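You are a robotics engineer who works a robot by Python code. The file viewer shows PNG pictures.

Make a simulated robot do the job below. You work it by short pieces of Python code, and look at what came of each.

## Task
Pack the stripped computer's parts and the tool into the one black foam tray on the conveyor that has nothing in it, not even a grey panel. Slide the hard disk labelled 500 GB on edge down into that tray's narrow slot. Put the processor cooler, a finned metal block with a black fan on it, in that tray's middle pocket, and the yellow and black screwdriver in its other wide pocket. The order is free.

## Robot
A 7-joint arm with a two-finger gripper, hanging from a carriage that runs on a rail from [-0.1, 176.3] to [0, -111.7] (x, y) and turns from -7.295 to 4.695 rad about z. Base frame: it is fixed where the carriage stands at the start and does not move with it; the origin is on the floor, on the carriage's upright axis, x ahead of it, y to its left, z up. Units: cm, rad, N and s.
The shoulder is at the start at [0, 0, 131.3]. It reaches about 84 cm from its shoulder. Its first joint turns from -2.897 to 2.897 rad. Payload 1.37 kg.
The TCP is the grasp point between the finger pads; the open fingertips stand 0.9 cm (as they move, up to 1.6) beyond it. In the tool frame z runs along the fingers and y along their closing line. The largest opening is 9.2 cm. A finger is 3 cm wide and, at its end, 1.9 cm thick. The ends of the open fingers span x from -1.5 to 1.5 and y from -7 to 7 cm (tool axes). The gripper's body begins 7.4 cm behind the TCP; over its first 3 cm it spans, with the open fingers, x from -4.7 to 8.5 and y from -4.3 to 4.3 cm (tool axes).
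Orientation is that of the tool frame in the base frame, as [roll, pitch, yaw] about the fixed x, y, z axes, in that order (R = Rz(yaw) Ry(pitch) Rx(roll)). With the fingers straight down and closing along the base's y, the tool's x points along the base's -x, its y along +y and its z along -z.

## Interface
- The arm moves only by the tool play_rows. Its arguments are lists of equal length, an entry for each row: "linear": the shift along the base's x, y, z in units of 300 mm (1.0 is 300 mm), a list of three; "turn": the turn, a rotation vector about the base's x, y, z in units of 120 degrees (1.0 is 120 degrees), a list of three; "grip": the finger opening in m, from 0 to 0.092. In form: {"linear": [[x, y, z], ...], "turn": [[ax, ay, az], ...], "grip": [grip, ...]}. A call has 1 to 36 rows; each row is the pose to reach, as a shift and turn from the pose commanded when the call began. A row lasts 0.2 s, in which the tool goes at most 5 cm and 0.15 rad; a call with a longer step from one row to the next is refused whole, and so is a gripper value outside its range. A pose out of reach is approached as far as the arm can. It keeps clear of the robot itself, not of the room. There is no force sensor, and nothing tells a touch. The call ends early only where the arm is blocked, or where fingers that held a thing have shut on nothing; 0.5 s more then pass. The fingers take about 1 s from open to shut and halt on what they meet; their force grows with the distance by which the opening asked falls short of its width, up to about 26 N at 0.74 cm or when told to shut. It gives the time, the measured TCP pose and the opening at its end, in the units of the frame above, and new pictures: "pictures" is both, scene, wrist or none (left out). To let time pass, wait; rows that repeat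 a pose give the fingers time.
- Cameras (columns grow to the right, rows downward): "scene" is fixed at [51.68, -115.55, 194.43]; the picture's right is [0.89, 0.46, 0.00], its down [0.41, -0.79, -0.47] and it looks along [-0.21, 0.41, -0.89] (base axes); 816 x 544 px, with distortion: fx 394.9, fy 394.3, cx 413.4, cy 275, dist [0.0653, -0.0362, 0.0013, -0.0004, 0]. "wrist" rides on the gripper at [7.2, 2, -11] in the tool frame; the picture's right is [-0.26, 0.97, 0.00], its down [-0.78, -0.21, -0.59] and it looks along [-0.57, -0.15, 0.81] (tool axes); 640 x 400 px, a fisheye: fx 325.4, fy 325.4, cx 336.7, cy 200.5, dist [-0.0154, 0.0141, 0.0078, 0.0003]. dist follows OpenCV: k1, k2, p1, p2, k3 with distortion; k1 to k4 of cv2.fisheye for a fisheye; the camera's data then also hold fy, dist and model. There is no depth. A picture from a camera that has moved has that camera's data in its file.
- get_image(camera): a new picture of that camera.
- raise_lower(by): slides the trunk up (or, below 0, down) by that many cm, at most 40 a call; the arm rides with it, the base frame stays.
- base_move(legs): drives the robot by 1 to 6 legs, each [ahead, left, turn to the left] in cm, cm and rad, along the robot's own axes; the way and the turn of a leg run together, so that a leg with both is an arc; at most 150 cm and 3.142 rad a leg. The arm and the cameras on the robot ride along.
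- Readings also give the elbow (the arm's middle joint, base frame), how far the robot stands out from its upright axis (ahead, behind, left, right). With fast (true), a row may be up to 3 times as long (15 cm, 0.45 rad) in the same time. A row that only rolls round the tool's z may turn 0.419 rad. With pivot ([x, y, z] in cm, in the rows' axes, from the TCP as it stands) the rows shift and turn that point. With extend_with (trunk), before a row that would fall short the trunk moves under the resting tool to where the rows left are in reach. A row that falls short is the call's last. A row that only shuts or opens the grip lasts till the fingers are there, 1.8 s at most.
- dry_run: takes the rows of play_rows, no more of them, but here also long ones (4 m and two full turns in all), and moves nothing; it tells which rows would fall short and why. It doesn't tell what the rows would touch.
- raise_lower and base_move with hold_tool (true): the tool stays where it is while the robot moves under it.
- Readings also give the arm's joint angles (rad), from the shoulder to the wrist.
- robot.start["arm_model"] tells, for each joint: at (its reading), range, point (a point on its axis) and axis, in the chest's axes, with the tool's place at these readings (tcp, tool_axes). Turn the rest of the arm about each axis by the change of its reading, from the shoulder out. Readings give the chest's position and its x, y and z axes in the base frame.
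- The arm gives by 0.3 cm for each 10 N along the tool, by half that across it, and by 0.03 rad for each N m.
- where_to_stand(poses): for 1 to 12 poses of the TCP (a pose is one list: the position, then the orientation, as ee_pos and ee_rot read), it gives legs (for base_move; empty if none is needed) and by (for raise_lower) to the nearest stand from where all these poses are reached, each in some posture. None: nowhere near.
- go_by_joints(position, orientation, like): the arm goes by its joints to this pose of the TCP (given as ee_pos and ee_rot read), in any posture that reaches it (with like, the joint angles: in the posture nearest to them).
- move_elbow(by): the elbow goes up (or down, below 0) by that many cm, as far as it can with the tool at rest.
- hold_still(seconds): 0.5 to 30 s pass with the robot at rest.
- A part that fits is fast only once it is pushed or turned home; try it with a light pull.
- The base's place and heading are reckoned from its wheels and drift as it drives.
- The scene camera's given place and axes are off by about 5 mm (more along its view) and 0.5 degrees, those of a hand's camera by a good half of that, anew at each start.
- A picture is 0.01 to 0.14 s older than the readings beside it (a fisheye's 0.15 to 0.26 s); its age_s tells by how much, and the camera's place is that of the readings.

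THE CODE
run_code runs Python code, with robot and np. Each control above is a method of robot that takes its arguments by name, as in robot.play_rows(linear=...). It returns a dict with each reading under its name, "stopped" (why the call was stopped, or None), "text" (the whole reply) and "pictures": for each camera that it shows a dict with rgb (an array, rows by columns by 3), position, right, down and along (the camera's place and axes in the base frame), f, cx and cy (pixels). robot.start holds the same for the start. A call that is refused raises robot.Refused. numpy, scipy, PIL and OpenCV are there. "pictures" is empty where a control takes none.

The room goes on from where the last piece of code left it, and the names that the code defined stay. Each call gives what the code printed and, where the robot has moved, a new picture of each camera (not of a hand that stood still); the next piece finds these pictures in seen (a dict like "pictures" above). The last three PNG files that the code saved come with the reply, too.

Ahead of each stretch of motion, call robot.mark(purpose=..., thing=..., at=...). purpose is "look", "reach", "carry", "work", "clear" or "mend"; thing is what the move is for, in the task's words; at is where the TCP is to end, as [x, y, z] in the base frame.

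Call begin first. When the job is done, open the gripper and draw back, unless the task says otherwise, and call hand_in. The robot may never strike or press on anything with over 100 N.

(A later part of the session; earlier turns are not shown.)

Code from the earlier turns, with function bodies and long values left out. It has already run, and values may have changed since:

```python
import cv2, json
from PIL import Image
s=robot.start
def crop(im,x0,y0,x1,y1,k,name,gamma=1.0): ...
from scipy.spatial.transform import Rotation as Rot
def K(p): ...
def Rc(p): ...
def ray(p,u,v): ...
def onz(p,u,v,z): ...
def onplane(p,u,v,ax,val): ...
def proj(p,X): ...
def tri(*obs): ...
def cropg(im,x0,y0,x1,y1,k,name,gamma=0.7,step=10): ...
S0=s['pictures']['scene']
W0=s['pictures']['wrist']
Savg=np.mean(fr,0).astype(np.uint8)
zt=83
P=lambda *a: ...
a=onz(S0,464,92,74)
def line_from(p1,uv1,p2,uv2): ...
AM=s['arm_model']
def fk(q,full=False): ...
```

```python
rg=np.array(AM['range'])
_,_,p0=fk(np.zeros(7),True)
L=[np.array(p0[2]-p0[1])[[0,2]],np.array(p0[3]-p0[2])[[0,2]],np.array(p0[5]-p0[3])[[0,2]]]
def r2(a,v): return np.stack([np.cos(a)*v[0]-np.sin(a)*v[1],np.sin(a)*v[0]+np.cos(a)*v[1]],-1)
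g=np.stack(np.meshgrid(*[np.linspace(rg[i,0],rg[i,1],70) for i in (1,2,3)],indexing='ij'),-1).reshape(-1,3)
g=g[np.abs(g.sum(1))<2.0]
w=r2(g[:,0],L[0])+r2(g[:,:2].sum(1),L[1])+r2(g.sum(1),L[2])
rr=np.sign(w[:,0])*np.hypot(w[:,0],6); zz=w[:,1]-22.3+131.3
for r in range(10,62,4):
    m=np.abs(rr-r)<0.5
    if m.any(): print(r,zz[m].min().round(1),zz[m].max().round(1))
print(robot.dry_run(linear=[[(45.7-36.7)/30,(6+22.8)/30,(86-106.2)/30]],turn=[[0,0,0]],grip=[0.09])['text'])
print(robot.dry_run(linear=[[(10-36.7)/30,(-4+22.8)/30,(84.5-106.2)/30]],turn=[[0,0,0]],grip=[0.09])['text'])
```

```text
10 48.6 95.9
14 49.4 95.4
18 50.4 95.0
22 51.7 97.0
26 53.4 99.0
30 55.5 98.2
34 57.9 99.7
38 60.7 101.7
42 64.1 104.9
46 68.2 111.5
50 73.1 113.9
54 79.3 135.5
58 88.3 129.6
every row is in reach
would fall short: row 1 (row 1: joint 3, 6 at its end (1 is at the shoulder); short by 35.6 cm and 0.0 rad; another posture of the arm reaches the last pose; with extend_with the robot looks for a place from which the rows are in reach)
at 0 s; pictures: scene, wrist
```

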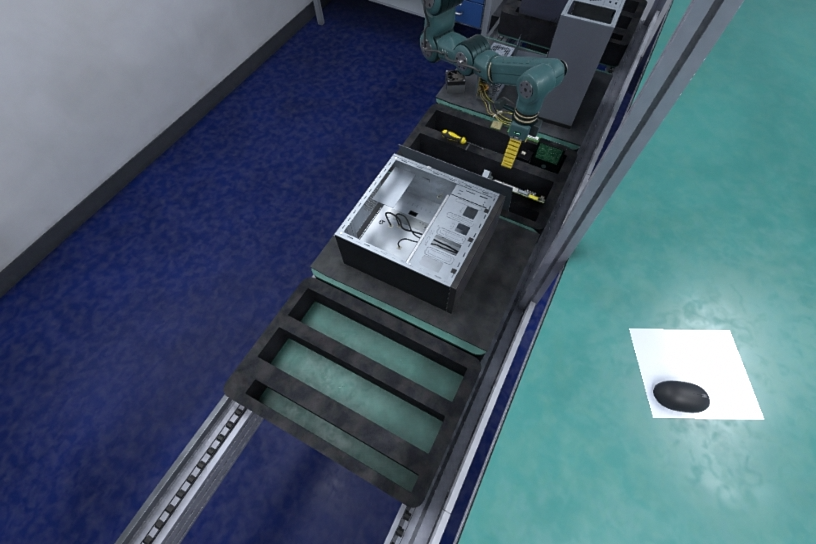

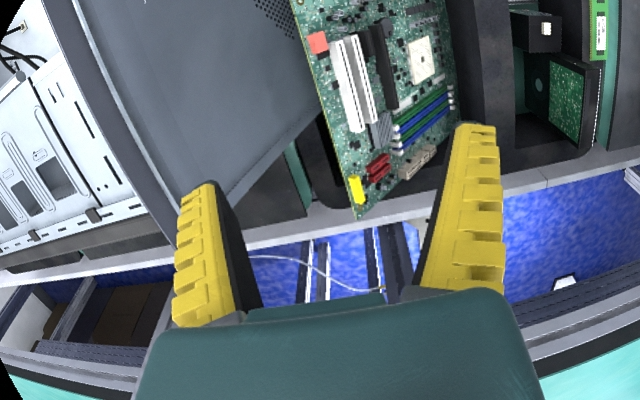

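```python
last=dict(s)
def upd(r):
    global last
    last=r
    print('t',r['clock'],'pos',r['ee_pos'],'rot',r['ee_rot'],'open',r['opening'],'q',r['joint angles'],'base',r['robot x, y, heading'],'chest',r['chest position'],'STOP' if r['stopped'] else '',r['stopped'] or '')
    return r
def Rdown(yaw): return Rot.from_euler('xyz',[np.pi,0,yaw])
def plan(pts,R1=None,grip=None,v=4.0,blend=6,rspan=(0,1),gspan=(0,0.8),g0=None,p0=None,R0=None,rv=None,ramp=2.0,nmin=2):
    p0=np.array(last['ee_pos'] if p0 is None else p0,float); R0=Rot.from_euler('xyz',last['ee_rot']) if R0 is None else R0
    W=[p0]+[np.array(p,float) for p in pts]; C=[W[0]]
    for i in range(1,len(W)-1):
        a,b,c=W[i-1:i+2]; la=np.linalg.norm(b-a); lc=np.linalg.norm(c-b)
        bl=blend[i-1] if hasattr(blend,'__len__') else blend
        A=b+(a-b)/la*min(bl,la*(0.5 if i>1 else .9)); B=b+(c-b)/lc*min(bl,lc*(0.5 if i<len(W)-2 else .9))
        C+= [(1-t)**2*A+2*t*(1-t)*b+t*t*B for t in np.linspace(0,1,15)]
    C=np.array(C+[W[-1]]); sl=np.r_[0,np.cumsum(np.linalg.norm(np.diff(C,axis=0),axis=1))]
    if rv is None: rv=np.zeros(3) if R1 is None else (R1*R0.inv()).as_rotvec()
    rv=np.array(rv,float)
    g0=gcmd if g0 is None else g0; grip=g0 if grip is None else grip
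    for n in range(nmin,80):
        k=np.arange(n)+.5; w=np.minimum(1,np.minimum(k,n-k)/ramp); u=np.cumsum(w)/w.sum()
        X=np.stack([np.interp(u*sl[-1],sl,C[:,j]) for j in range(3)],1)
        ur=np.clip((u-rspan[0])/(rspan[1]-rspan[0]),0,1)
        if np.diff(np.r_[0,u]).max()*sl[-1]<=v and np.diff(np.r_[0,ur]).max()*np.linalg.norm(rv)<=0.14: break
    ug=np.clip((u-gspan[0])/(gspan[1]-gspan[0]),0,1)
    return dict(linear=((X-p0)/30).tolist(),turn=(ur[:,None]*rv/np.radians(120)).tolist(),grip=[float(round(x,4)) for x in (g0+(grip-g0)*ug)/100])
gcmd=9.2
def go(rows,pictures='both',check=True,**kw):
    global gcmd
    if check:
        t=robot.dry_run(**rows)['text']
        if 'every row is in reach' not in t: raise RuntimeError(t)
    r=robot.play_rows(**rows,**({'pictures':pictures} if pictures else {}),**kw); gcmd=rows['grip'][-1]*100
    return upd(r)
def setgrip(g,pictures=None):
    return go(dict(linear=[[0,0,0]],turn=[[0,0,0]],grip=[g/100]),pictures=pictures,check=False)
def snap(cam,n=3):
    ps=[robot.get_image(camera=cam)['pictures'][cam] for _ in range(n)]
    p=dict(ps[-1]); p['rgb']=np.mean([q['rgb'].astype(np.float32) for q in ps],0).round().astype(np.uint8); return p
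robot.mark(purpose='reach',thing='yellow and black screwdriver',at=[10.8,-3.8,84.6])
upd(robot.raise_lower(by=14,hold_tool=True))
rows=plan([[11,-3.8,95]],Rdown(np.pi),grip=6.0)
go(rows)
W1=snap('wrist');S1=snap('scene')
cropg(W1['rgb'],0,0,640,400,2,'a.png',0.8,step=20)
cropg(S1['rgb'],420,20,620,200,6,'b.png')
```

```text
t 3.9 pos [36.71, -22.79, 106.06] rot [-3.141, 0.0, 3.14] open 9.14 q [0.414, -0.147, 1.587, 0.379, 0.0, -1.819, -0.414] base [0.02, -0.04, 0.004] chest [0.09, -0.04, 138.7]  
t 6.6 pos [11.11, -3.78, 95.01] rot [-3.141, 0.0, 3.138] open 6.18 q [-0.216, -1.164, 0.62, 2.234, 0.0, -1.689, 0.216] base [0.02, -0.04, 0.004] chest [0.09, -0.04, 138.7]
at 7 s; pictures: scene, wrist, a.png, b.png
```

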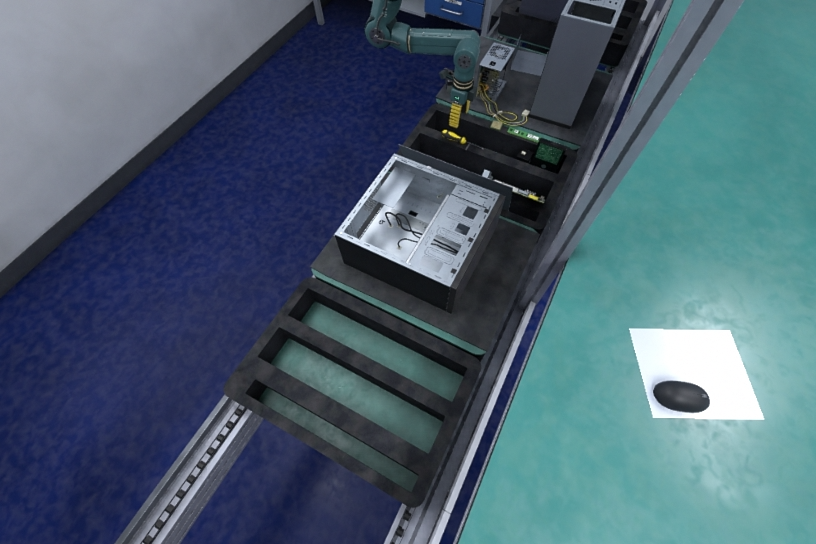

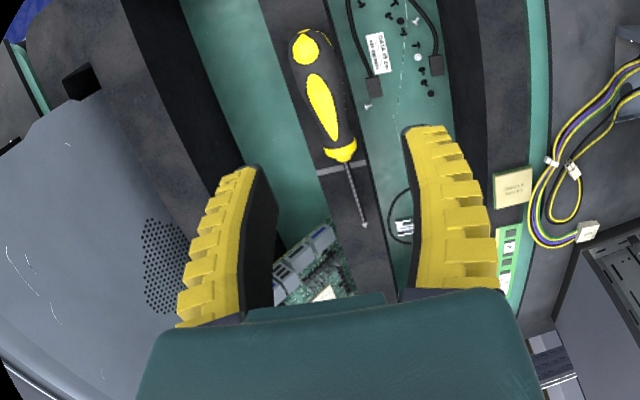

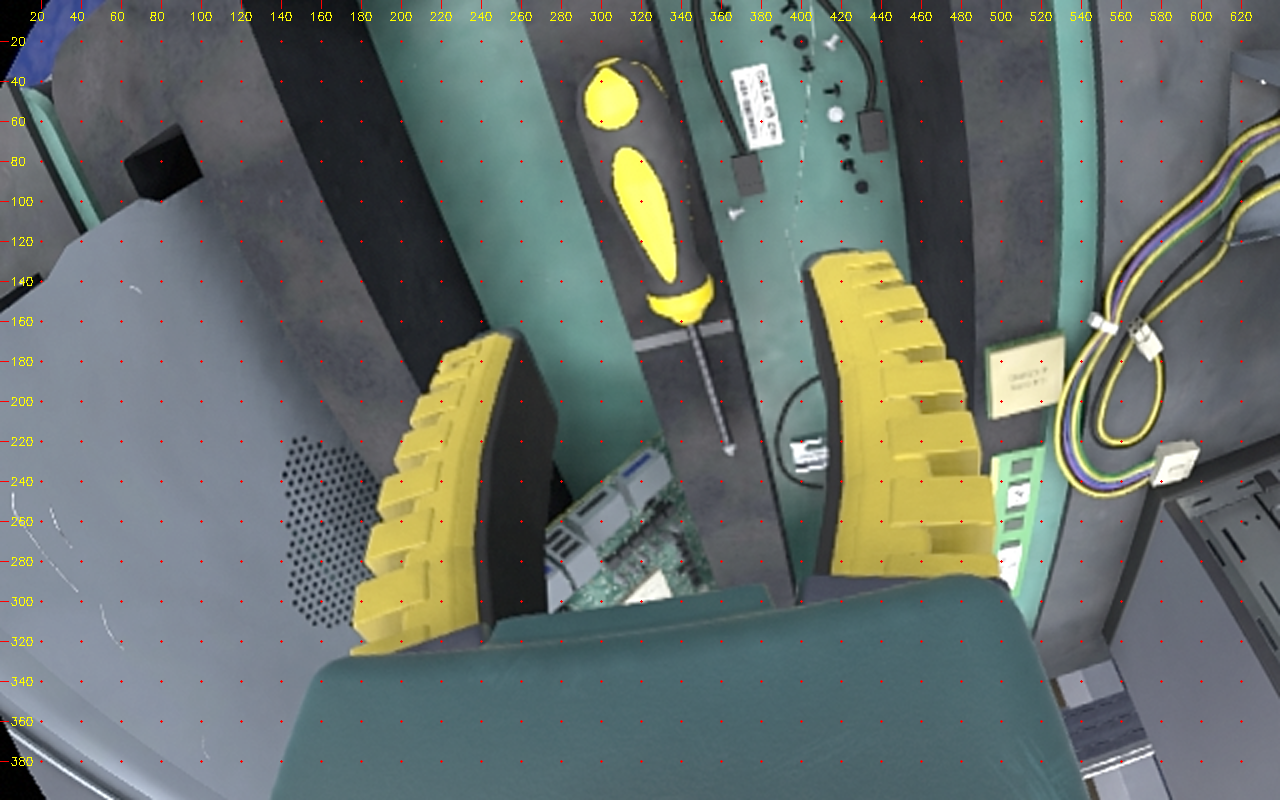

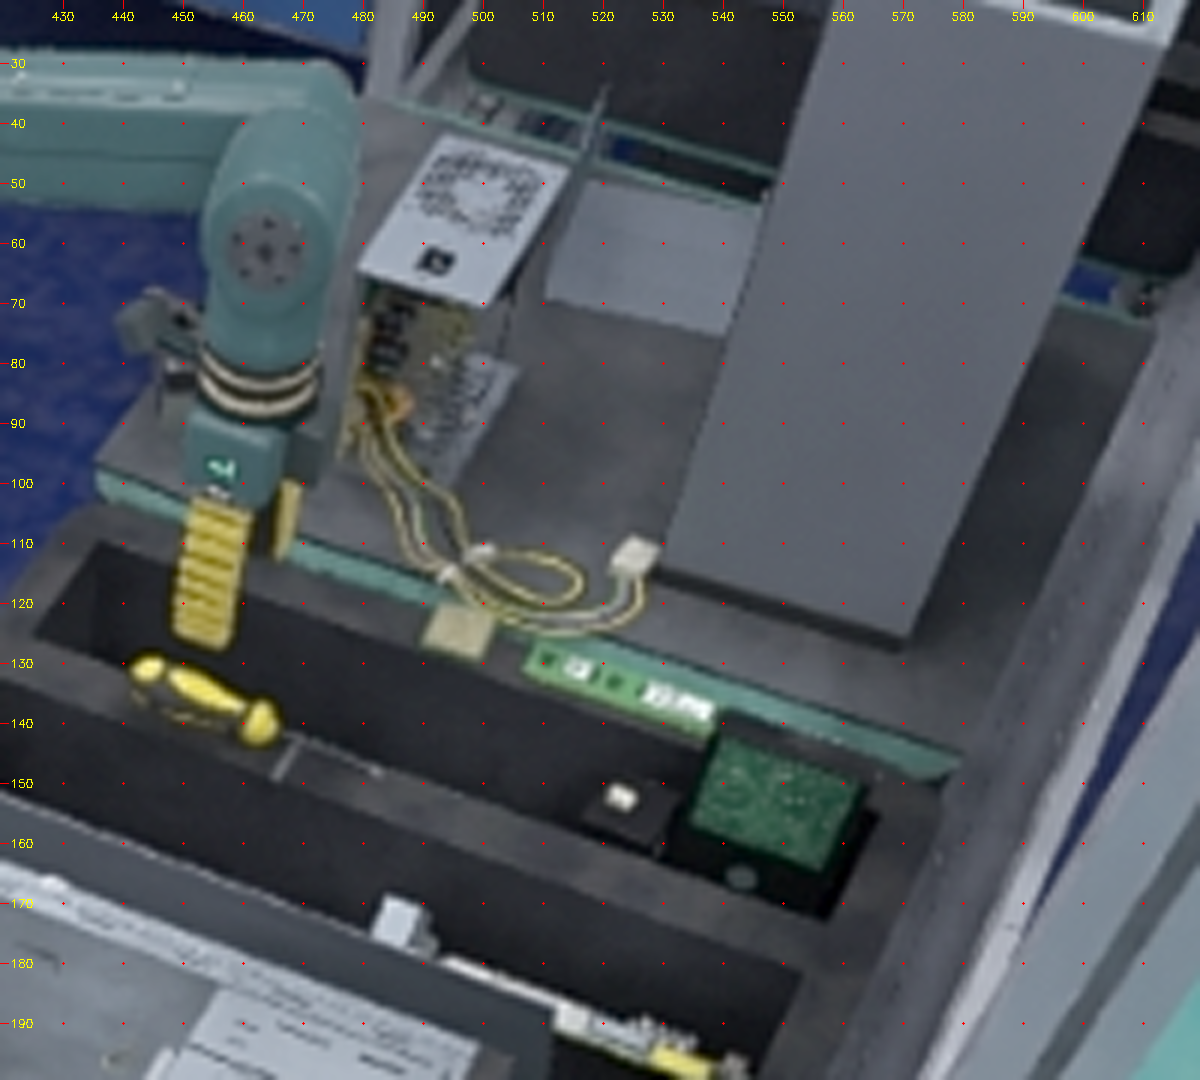

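```python
cropg(W1['rgb'],260,10,400,240,5,'a.png',0.8)
print('tip',tri((S1,483.5,148.3),(W1,365,226)))
print('tapeL',tri((S1,465.3,149.3),(W1,316.5,172.5)))
print('cpu',tri((S1,496,124.5),(W1,512.5,187)))
for z in (82.5,83,83.5):
    P(z,'divider',onz(W1,259,0,z),onz(W1,316.5,172.5,z),onz(W1,323,0,z),onz(W1,366,162,z))
for u,v in [(306,29),(288.5,57),(335,48),(300,95),(343,87),(322.5,148),(356,139),(343.5,161),(365,227)]:
    P((u,v),onz(W1,u,v,84.5))
```

```text
tip (array([23.25, -4.17, 83.85]), [0.35, 0.35])
tapeL (array([17.09, -6.92, 83.11]), [0.32, 0.32])
cpu (array([22.71, 10.19, 83.45]), [0.17, 0.17])
82.5 divider [ 2.4 -7.  82.5] [17.1 -7.2 82.5] [ 3.8 -2.8 82.5] [17.2 -2.9 82.5]
83 divider [ 2.4 -6.9 83. ] [16.9 -7.1 83. ] [ 3.8 -2.8 83. ] [17.  -2.9 83. ]
83.5 divider [ 2.5 -6.8 83.5] [16.6 -7.  83.5] [ 3.8 -2.7 83.5] [16.7 -2.9 83.5]
[306  29] [ 5.4 -4.3 84.5]
[288.5  57. ] [ 6.9 -5.9 84.5]
[335  48] [ 7.2 -2.8 84.5]
[300  95] [ 9.7 -6.  84.5]
[343  87] [ 9.9 -3.  84.5]
[322.5 148. ] [14.1 -5.7 84.5]
[356 139] [14.  -3.1 84.5]
[343.5 161. ] [15.6 -4.5 84.5]
[365 227] [22.4 -4.3 84.5]
at 7 s; pictures: a.png
```

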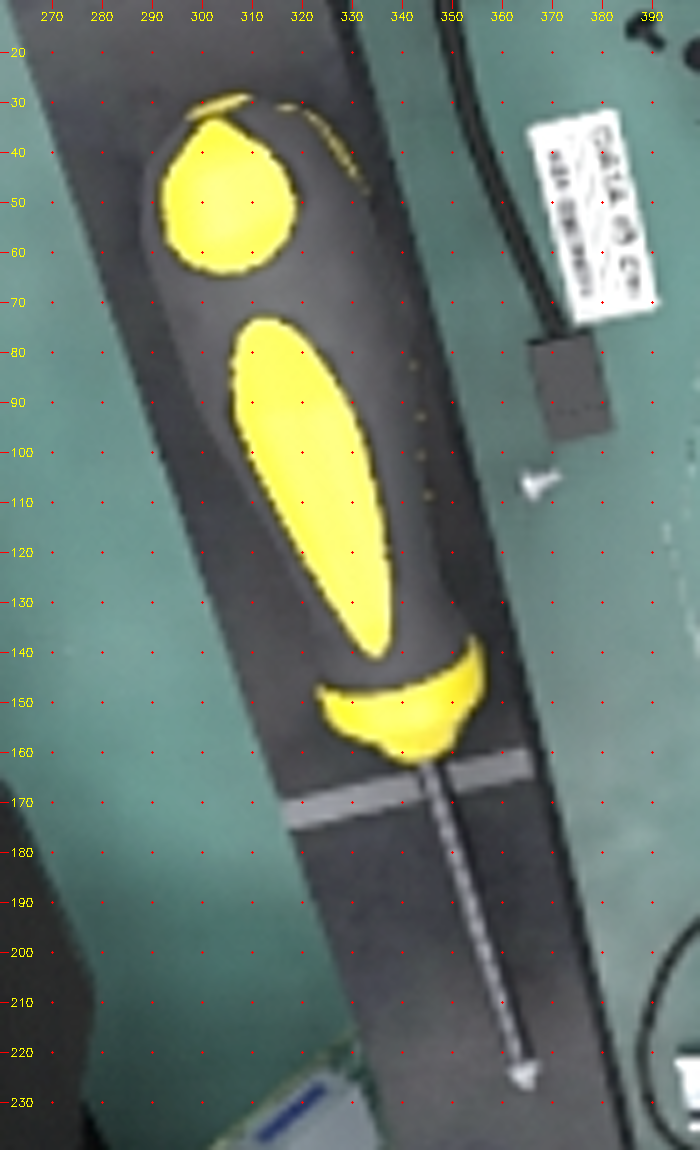

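```python
T=np.array(last['ee_pos'])
print(proj(W1,[T+[0,-3.09,-1.3],T+[0,3.09,-1.3],T+[-1.2,-3.09,-1.3],T+[-1.2,3.09,-1.3]]).round(1))
robot.mark(purpose='reach',thing='yellow and black screwdriver',at=[10.2,-4.45,84.9])
go(plan([[10.3,-4.45,90],[10.2,-4.45,84.9]],Rdown(np.pi),v=3.0),pictures='wrist')
W2=last['pictures']['wrist']
Image.fromarray(W2['rgb']).save('a.png')
setgrip(0)
```

```text
[[273.1 189. ]
 [405.2 158.4]
 [263.6 167.7]
 [400.7 134.3]]
t 8.3 pos [10.15, -4.39, 84.94] rot [3.138, -0.003, -3.134] open 6.18 q [-0.161, -1.035, 0.469, 1.965, 0.003, -1.401, 0.152] base [0.02, -0.04, 0.004] chest [0.09, -0.04, 138.7]  
t 9.7 pos [10.09, -4.78, 85.1] rot [-3.139, -0.003, -3.134] open 3.21 q [-0.143, -1.037, 0.471, 1.969, 0.0, -1.405, 0.134] base [0.02, -0.04, 0.004] chest [-0.02, -0.17, 138.71]
at 10 s; pictures: scene, wrist, a.png
```

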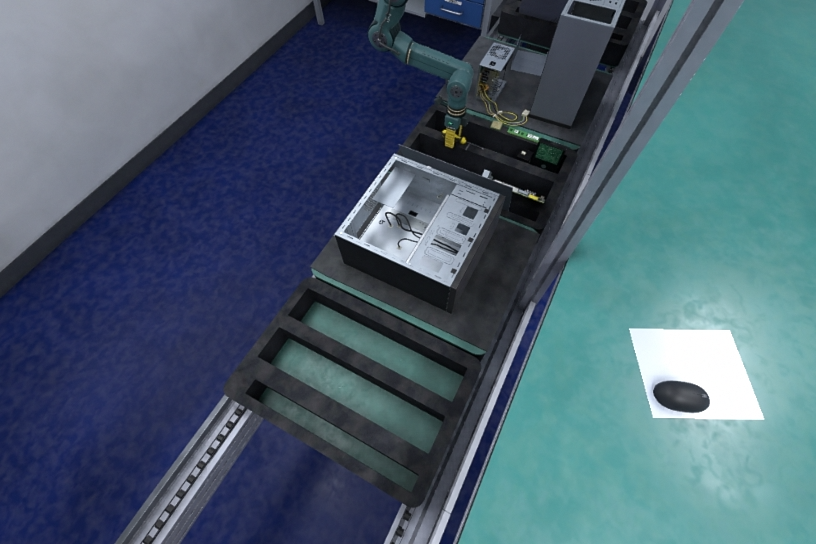

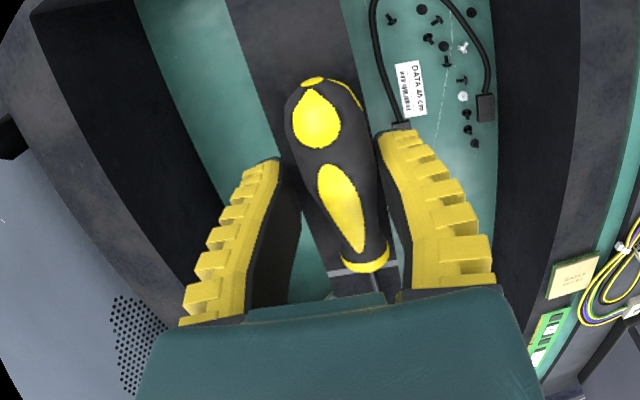

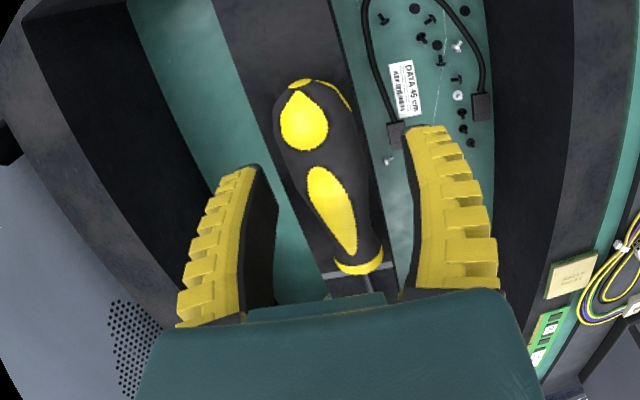

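```python
W3=snap('wrist')
cropg(W3['rgb'],230,60,450,320,4,'a.png',0.55)
cropg(W2['rgb'],230,60,450,320,4,'b.png',0.55)
print(tri((W1,316.5,172.5),(W2,322,276)), tri((W1,366,162),(W2,394,263.5)))
print(tri((W1,417.5,56.5),(W2,457.5,95.5)))
print(last['text'])
```

```text
(array([16.24, -6.84, 84.09]), [0.01, 0.01]) (array([16.35, -2.81, 84.05]), [0.06, 0.06])
(array([11.4 ,  4.34, 74.31]), [0.0, 0.0])
clock: 9.7
ee_pos: [10.09, -4.78, 85.1]
ee_rot: [-3.139, -0.003, -3.134]
opening: 3.21
joint angles: [-0.143, -1.037, 0.471, 1.969, 0.0, -1.405, 0.134]
elbow: [-18.57, -3.0, 115.76]
joints allow a turn about the tool's z of: [2.793, -3.142]
trunk travel left (down, up): [-42.5, 23.5]
robot x, y, heading: [0.02, -0.04, 0.004]
stands out: [32.7, 24.6, 9.4, 12.9]
chest position: [-0.02, -0.17, 138.71]
chest axes: [[1.0, 0.0, 0.0], [0.0, 1.0, -0.0013], [0.0, 0.0013, 1.0]]
at 10 s; pictures: a.png, b.png
```

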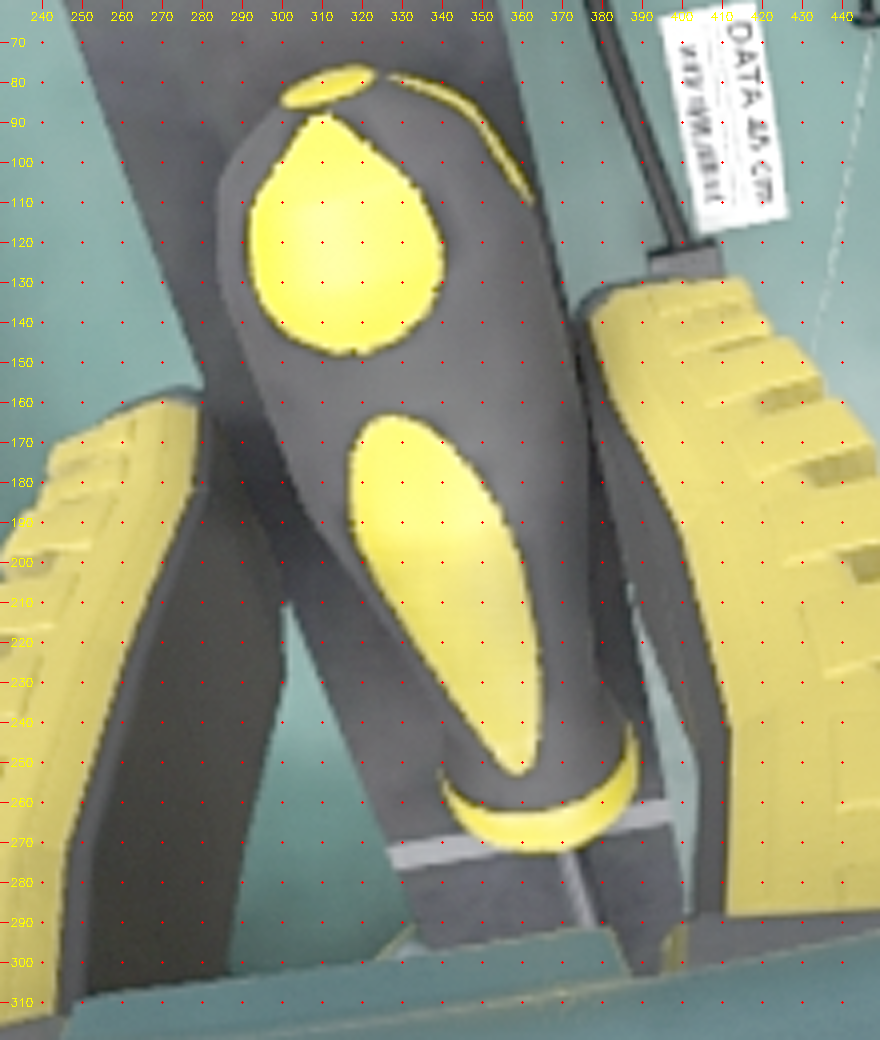

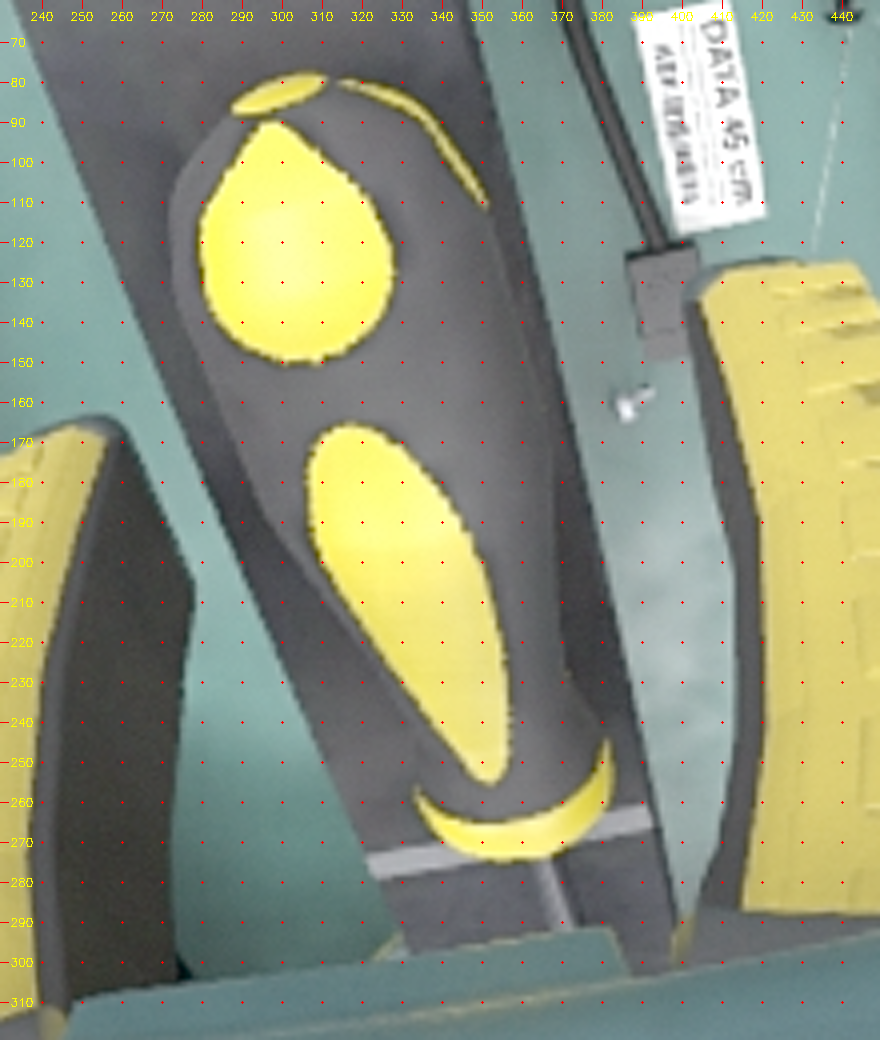

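```python
for u,v in [(272.5,125),(353,115),(297,190),(367,172)]: P(onz(W2,u,v,85.5))
robot.mark(purpose='mend',thing='yellow and black screwdriver',at=[9.9,-4.35,85.9])
setgrip(5.0)
d=[-0.3/30,0.08/30,1.0/30]
go(dict(linear=[d],turn=[[0,0,0]],grip=[0.05]),pictures=None)
setgrip(0)
W3=snap('wrist')
cropg(W3['rgb'],230,60,450,320,4,'a.png',0.55)
```

```text
[ 6.6 -5.8 85.5]
[ 7.  -3.  85.5]
[ 9.5 -5.8 85.5]
[ 9.4 -3.  85.5]
t 10.3 pos [10.08, -4.48, 84.8] rot [-3.137, -0.003, -3.134] open 5.05 q [-0.175, -1.038, 0.469, 1.967, -0.002, -1.4, 0.166] base [0.02, -0.03, 0.004] chest [-0.04, -0.08, 138.69]  
t 11.0 pos [9.7, -4.42, 85.9] rot [-3.139, -0.003, -3.134] open 5.05 q [-0.185, -1.066, 0.478, 2.004, -0.002, -1.417, 0.175] base [0.02, -0.04, 0.004] chest [-0.03, -0.08, 138.69]  
t 11.7 pos [9.89, -4.34, 86.15] rot [-3.139, -0.003, -3.134] open 1.82 q [-0.185, -1.068, 0.48, 2.007, -0.002, -1.422, 0.176] base [0.02, -0.04, 0.004] chest [-0.04, -0.09, 138.71]
at 12 s; pictures: scene, wrist, a.png
```

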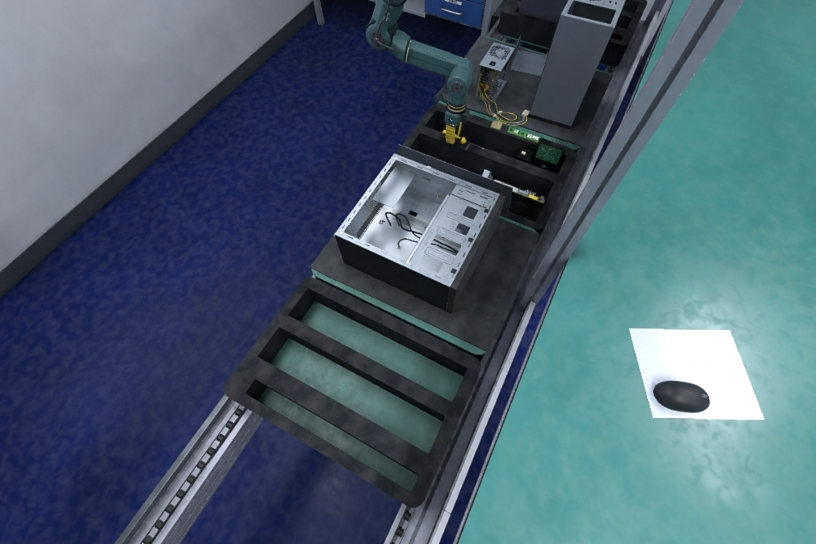

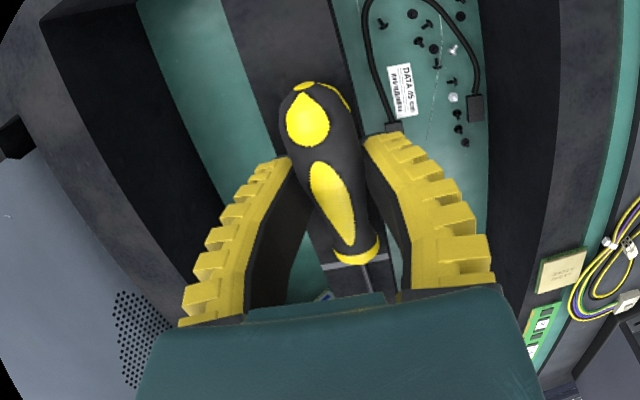

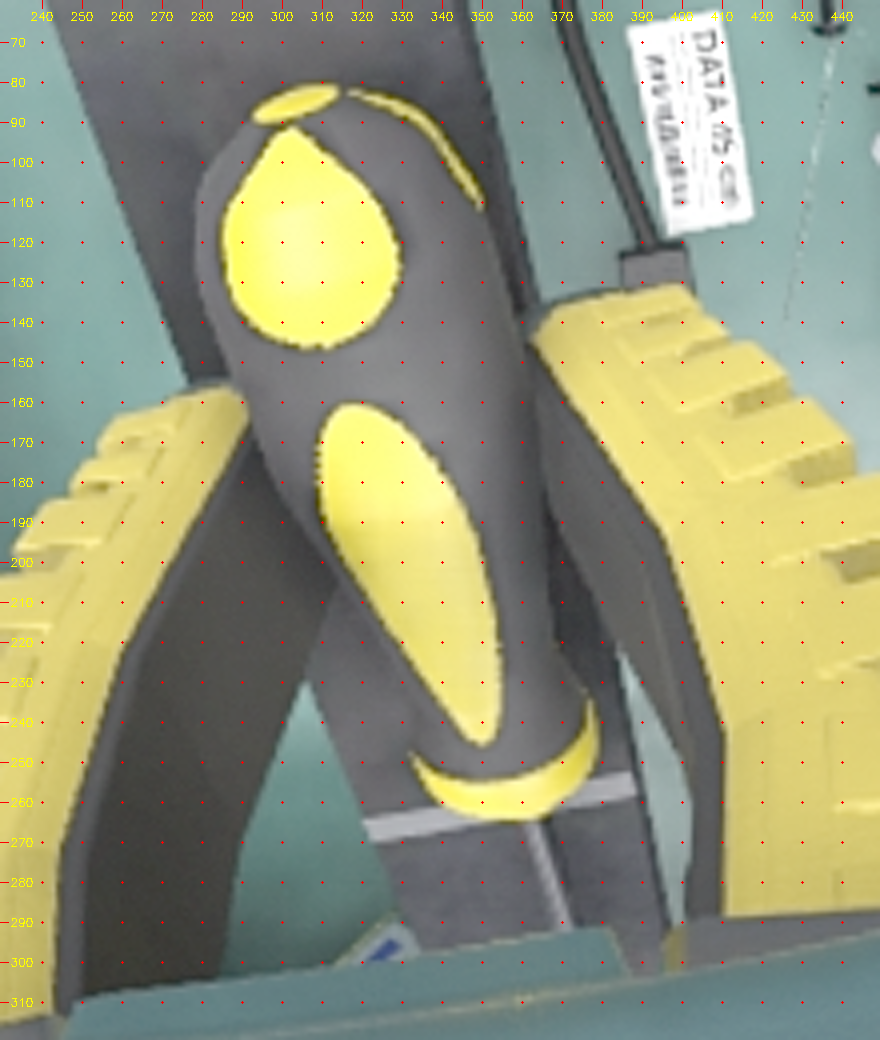

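```python
robot.mark(purpose='carry',thing='yellow and black screwdriver',at=[20,-88,76.2])
r=upd(robot.raise_lower(by=7.5)); print(r['text'])
W4=snap('wrist')
cropg(W4['rgb'],230,60,450,320,4,'a.png',0.55)
```

```text
t 13.4 pos [9.84, -4.34, 93.32] rot [-3.139, -0.003, -3.134] open 1.69 q [-0.182, -1.07, 0.483, 2.005, 0.0, -1.422, 0.173] base [0.02, -0.04, 0.004] chest [0.05, -0.06, 145.91]  
clock: 13.4
ee_pos: [9.84, -4.34, 93.32]
ee_rot: [-3.139, -0.003, -3.134]
opening: 1.69
joint angles: [-0.182, -1.07, 0.483, 2.005, 0.0, -1.422, 0.173]
elbow: [-18.85, -3.48, 123.73]
trunk travel left (down, up): [-50.0, 16.0]
robot x, y, heading: [0.02, -0.04, 0.004]
stands out: [32.7, 25.3, 9.4, 12.8]
chest position: [0.05, -0.06, 145.91]
chest axes: [[1.0, 0.0, 0.0], [0.0, 1.0, 0.0], [0.0, 0.0, 1.0]]
at 13 s; pictures: scene, wrist, a.png
```

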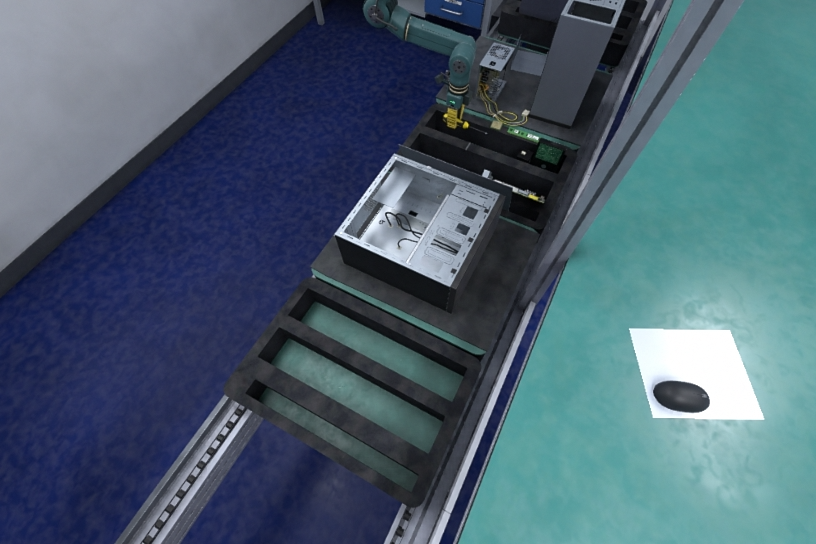

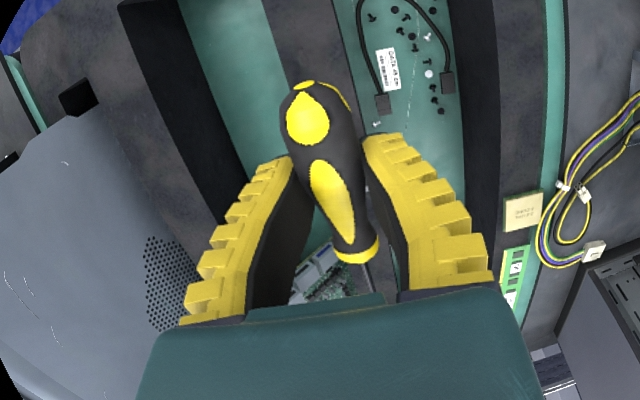

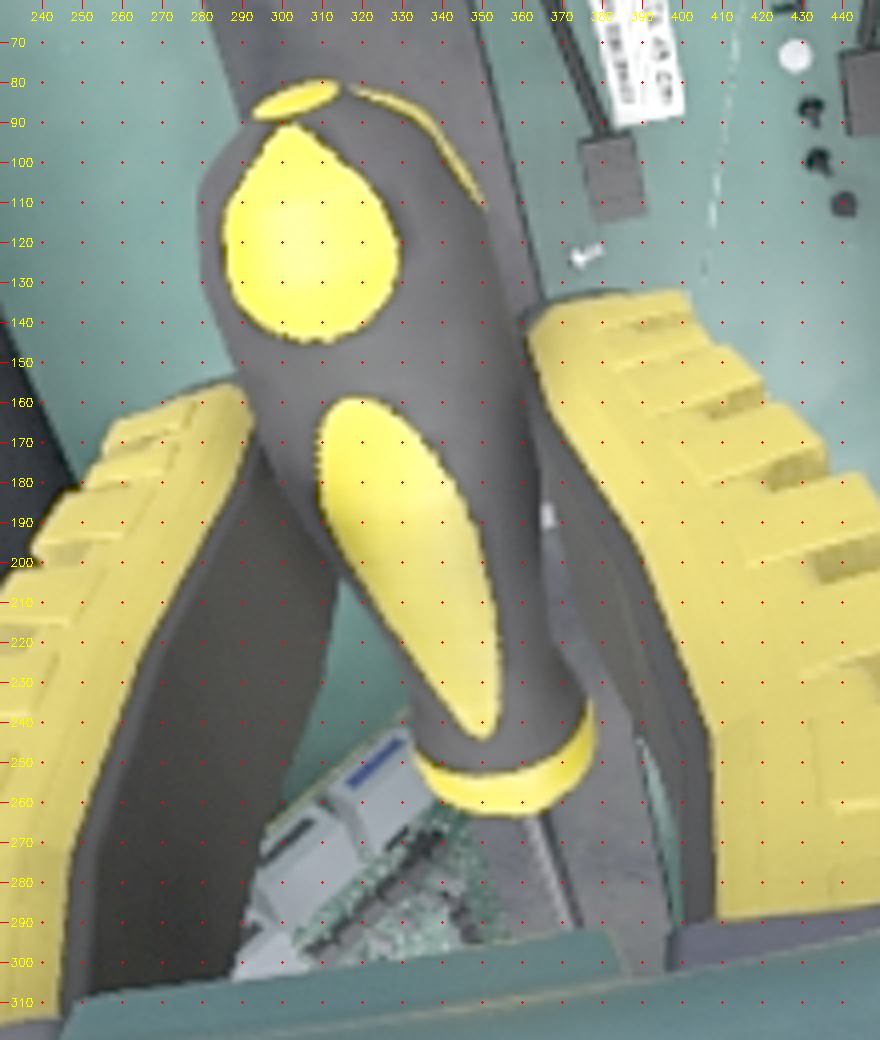

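```python
go(plan([[22,-14,110.5]],Rdown(np.pi)),pictures='wrist')
W5=last['pictures']['wrist']
print('panel check',proj(W5,[[20,-34.4,104],[30,-34.4,104]]))
Image.fromarray(W5['rgb']).save('b.png')
if last['ee_pos'][2]>109.5 and last['opening']>1.2:
    r=upd(robot.base_move(legs=[[0,-74,0]])); print(r['text'])
W6=snap('wrist');S6=snap('scene')
cropg(W6['rgb'],0,0,640,400,2,'a.png',0.7,step=20)
cropg(S6['rgb'],420,20,540,120,9,'c.png')
```

```text
t 15.6 pos [22.01, -14.01, 110.62] rot [-3.141, -0.002, -3.141] open 1.69 q [0.333, -0.88, 1.29, 1.6, 0.0, -2.012, -0.333] base [0.02, -0.04, 0.004] chest [0.01, -0.03, 146.45]  
panel check [[ 87.49698779 180.40526011]
 [149.64628347 266.45359184]]
t 19.7 pos [21.97, -88.21, 110.71] rot [-3.141, -0.001, -3.141] open 1.69 q [0.333, -0.88, 1.29, 1.602, 0.0, -2.012, -0.333] base [0.26, -73.99, 0.002] chest [0.18, -74.38, 146.34]  
clock: 19.7
ee_pos: [21.97, -88.21, 110.71]
ee_rot: [-3.141, -0.001, -3.141]
opening: 1.69
joint angles: [0.333, -0.88, 1.29, 1.602, 0.0, -2.012, -0.333]
elbow: [-2.24, -73.34, 123.65]
trunk travel left (down, up): [-50.3, 15.7]
robot x, y, heading: [0.26, -73.99, 0.002]
stands out: [32.7, 19.4, 10.8, 18.2]
chest position: [0.18, -74.38, 146.34]
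chest axes: [[1.0, 0.0, 0.0], [0.0, 1.0, 0.0], [0.0, 0.0, 1.0]]
at 20 s; pictures: scene, wrist, b.png, a.png, c.png
```

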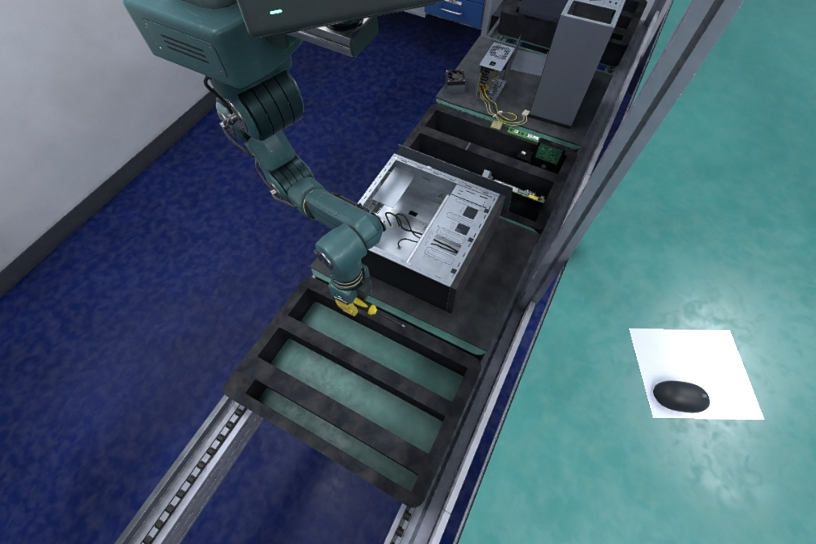

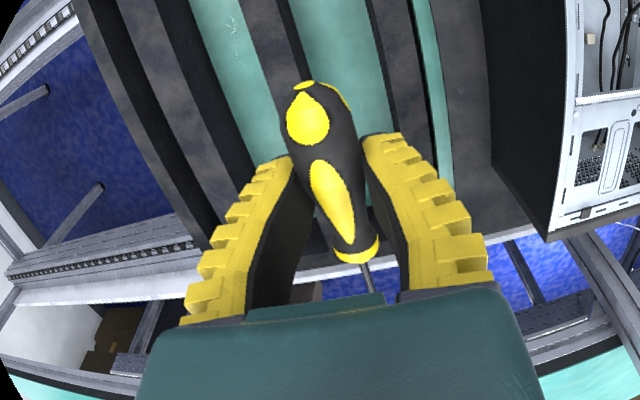

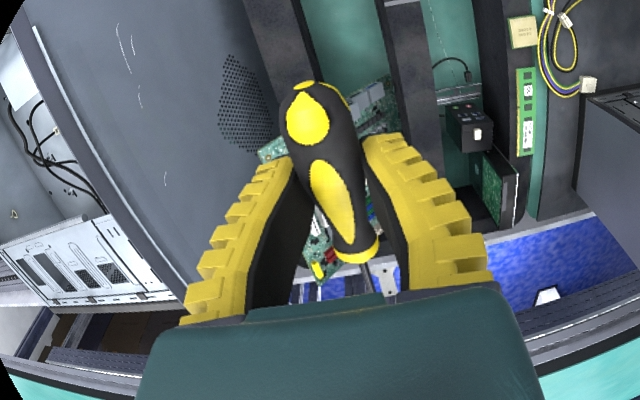

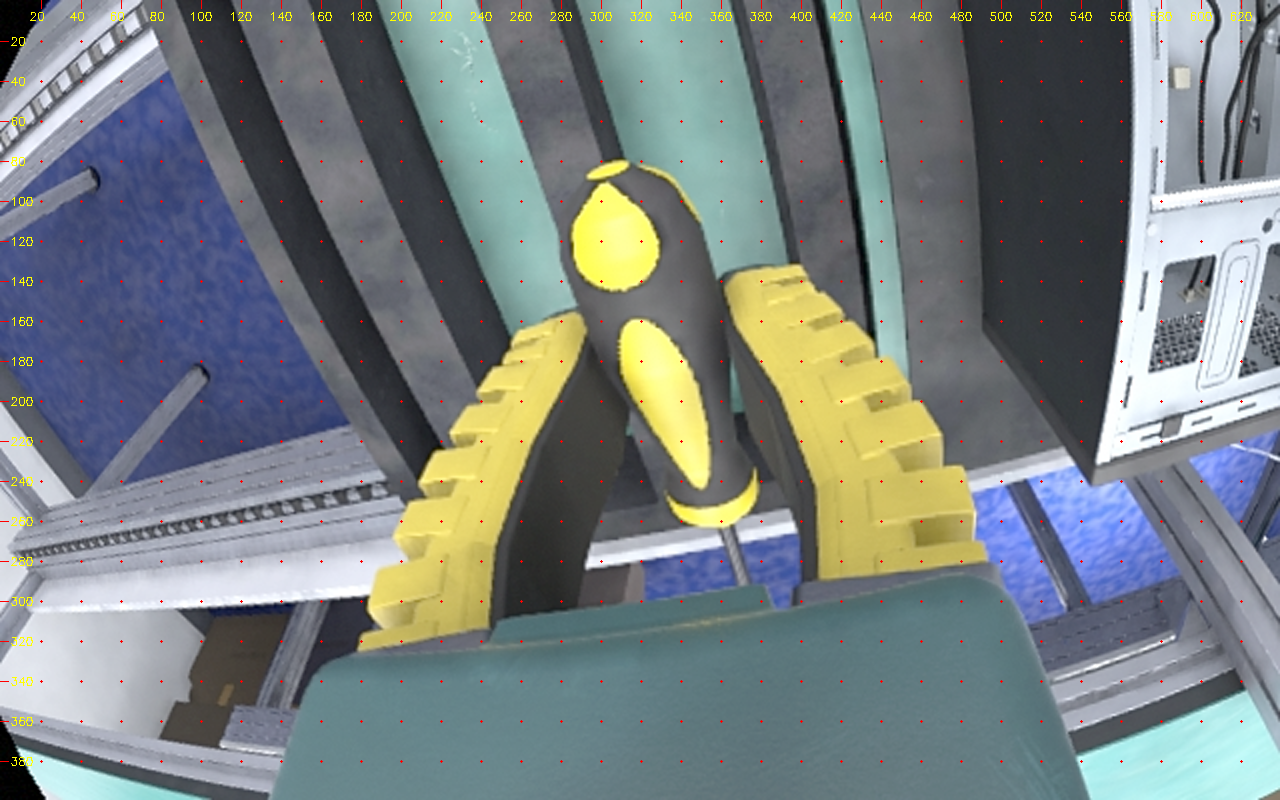

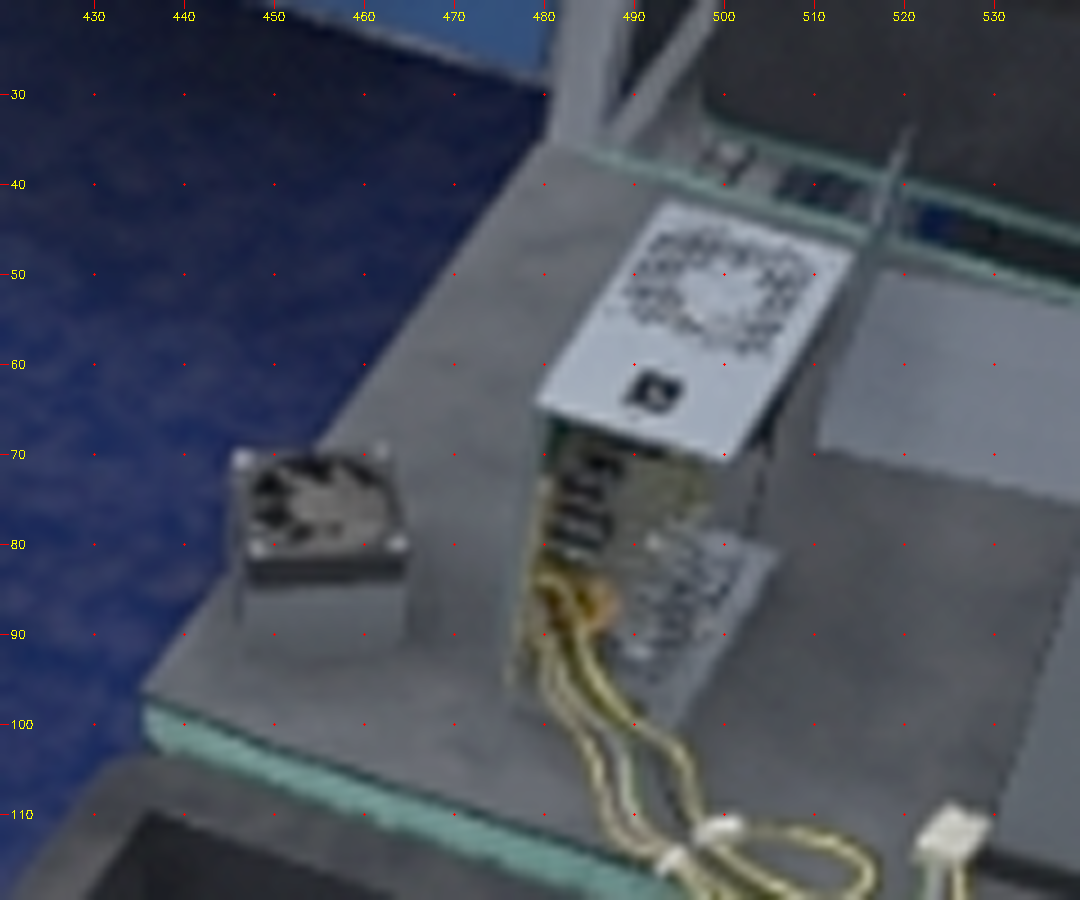

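```python
def ortho(p,z,x0,x1,y0,y1,k,name=None,gamma=0.6,step=2):
    xs=np.arange(x0,x1,1/k); ys=np.arange(y0,y1,1/k)
    Y,X=np.meshgrid(ys,xs)  # rows: x, cols: y
    uv=proj(p,np.c_[X.ravel(),Y.ravel(),np.full(X.size,z)]).astype(np.float32).reshape(*X.shape,2)
    o=cv2.remap(p['rgb'],uv[...,0],uv[...,1],cv2.INTER_CUBIC)
    if name:
        c=((o/255.)**gamma*255).astype(np.uint8).copy()
        for y in np.arange(np.ceil(y0/step)*step,y1,step):
            cv2.putText(c,'%g'%y,(int((y-y0)*k)-12,12),0,0.36,(255,255,0),1)
            for x in np.arange(np.ceil(x0/step)*step,x1,step): cv2.circle(c,(int(round((y-y0)*k)),int(round((x-x0)*k))),1,(255,0,0),-1)
        for x in np.arange(np.ceil(x0/step)*step,x1,step): cv2.putText(c,'%g'%x,(2,int((x-x0)*k)+4),0,0.36,(255,255,0),1)
        Image.fromarray(c).save(name)
    return o,xs,ys
from scipy.signal import find_peaks
from scipy.ndimage import gaussian_filter1d
def yedges(p,z,x0,x1,y0,y1,th=0.012):
    o,xs,ys=ortho(p,z,x0,x1,y0,y1,20); pr=np.log(o.mean((0,2))+5); d=gaussian_filter1d(pr,1.5,order=1)
    return [(round(float(ys[i]),2),'+' if d[i]>0 else '-') for i in find_peaks(np.abs(d),height=th)[0]]
ortho(W6,84.05,10,56,-124,-76,20,'a.png')
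for x in (17,22,28): print(x,yedges(W6,84.05,x,x+2,-122,-78))
for x in (20,35,48): print('S',x,yedges(S0,84.05,x,x+2,-122,-78,0.008))
```

```text
17 [(-121.2, '-'), (-119.1, '+'), (-116.25, '-'), (-115.9, '+'), (-113.85, '-'), (-112.45, '-'), (-112.1, '+'), (-106.85, '-'), (-103.6, '-'), (-103.0, '-'), (-102.7, '+'), (-101.65, '+'), (-99.4, '+'), (-96.95, '-'), (-96.65, '+'), (-92.9, '-'), (-92.6, '+'), (-92.05, '-'), (-91.6, '+'), (-83.45, '-'), (-83.2, '+'), (-83.0, '-'), (-82.75, '+'), (-78.9, '-'), (-78.4, '+')]
22 [(-119.55, '-'), (-119.15, '+'), (-116.3, '-'), (-115.95, '+'), (-114.25, '-'), (-112.75, '-'), (-112.5, '-'), (-112.15, '+'), (-106.9, '-'), (-103.05, '-'), (-102.75, '+'), (-97.0, '-'), (-96.7, '+'), (-94.1, '+'), (-92.95, '-'), (-92.2, '-'), (-91.9, '-'), (-91.65, '+'), (-91.2, '+'), (-83.5, '-'), (-82.8, '+'), (-82.25, '+'), (-78.95, '-'), (-78.45, '+')]
28 [(-119.2, '+'), (-116.35, '-'), (-115.95, '+'), (-113.75, '-'), (-112.6, '-'), (-112.25, '+'), (-106.95, '-'), (-103.7, '-'), (-103.1, '-'), (-102.8, '+'), (-97.5, '-'), (-96.9, '-'), (-96.65, '+'), (-91.25, '-'), (-90.95, '+'), (-89.35, '-'), (-88.85, '-'), (-88.45, '+'), (-83.55, '-'), (-83.3, '+'), (-83.1, '-'), (-82.85, '+'), (-79.0, '-'), (-78.5, '+')]
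S 20 [(-119.75, '-'), (-117.3, '-'), (-116.9, '+'), (-115.75, '+'), (-114.7, '-'), (-113.4, '+'), (-112.95, '-'), (-112.65, '+'), (-107.95, '-'), (-107.55, '+'), (-101.05, '-'), (-98.85, '-'), (-98.45, '+'), (-97.55, '+'), (-96.4, '+'), (-93.9, '-'), (-93.45, '+'), (-87.05, '-'), (-85.65, '-'), (-85.2, '+'), (-84.85, '+'), (-83.65, '-'), (-83.15, '+'), (-79.75, '+'), (-79.15, '-'), (-78.8, '+')]
S 35 [(-119.85, '-'), (-117.3, '-'), (-116.95, '+'), (-113.4, '+'), (-113.0, '-'), (-112.7, '+'), (-107.55, '+'), (-100.1, '-'), (-98.95, '-'), (-98.55, '+'), (-97.6, '+'), (-93.5, '+'), (-85.7, '-'), (-85.3, '+'), (-83.65, '-'), (-83.2, '+'), (-82.65, '-'), (-82.2, '-'), (-79.85, '+'), (-79.2, '-'), (-78.85, '+')]
S 48 [(-119.95, '-'), (-119.65, '-'), (-117.0, '+'), (-113.05, '-'), (-112.75, '+'), (-108.5, '+'), (-107.65, '+'), (-100.25, '-'), (-98.95, '-'), (-98.4, '+'), (-97.65, '+'), (-94.0, '-'), (-93.55, '+'), (-85.75, '-'), (-85.3, '+'), (-83.25, '+'), (-82.7, '-'), (-79.85, '+'), (-79.2, '-'), (-78.85, '+')]
at 20 s; pictures: a.png
```

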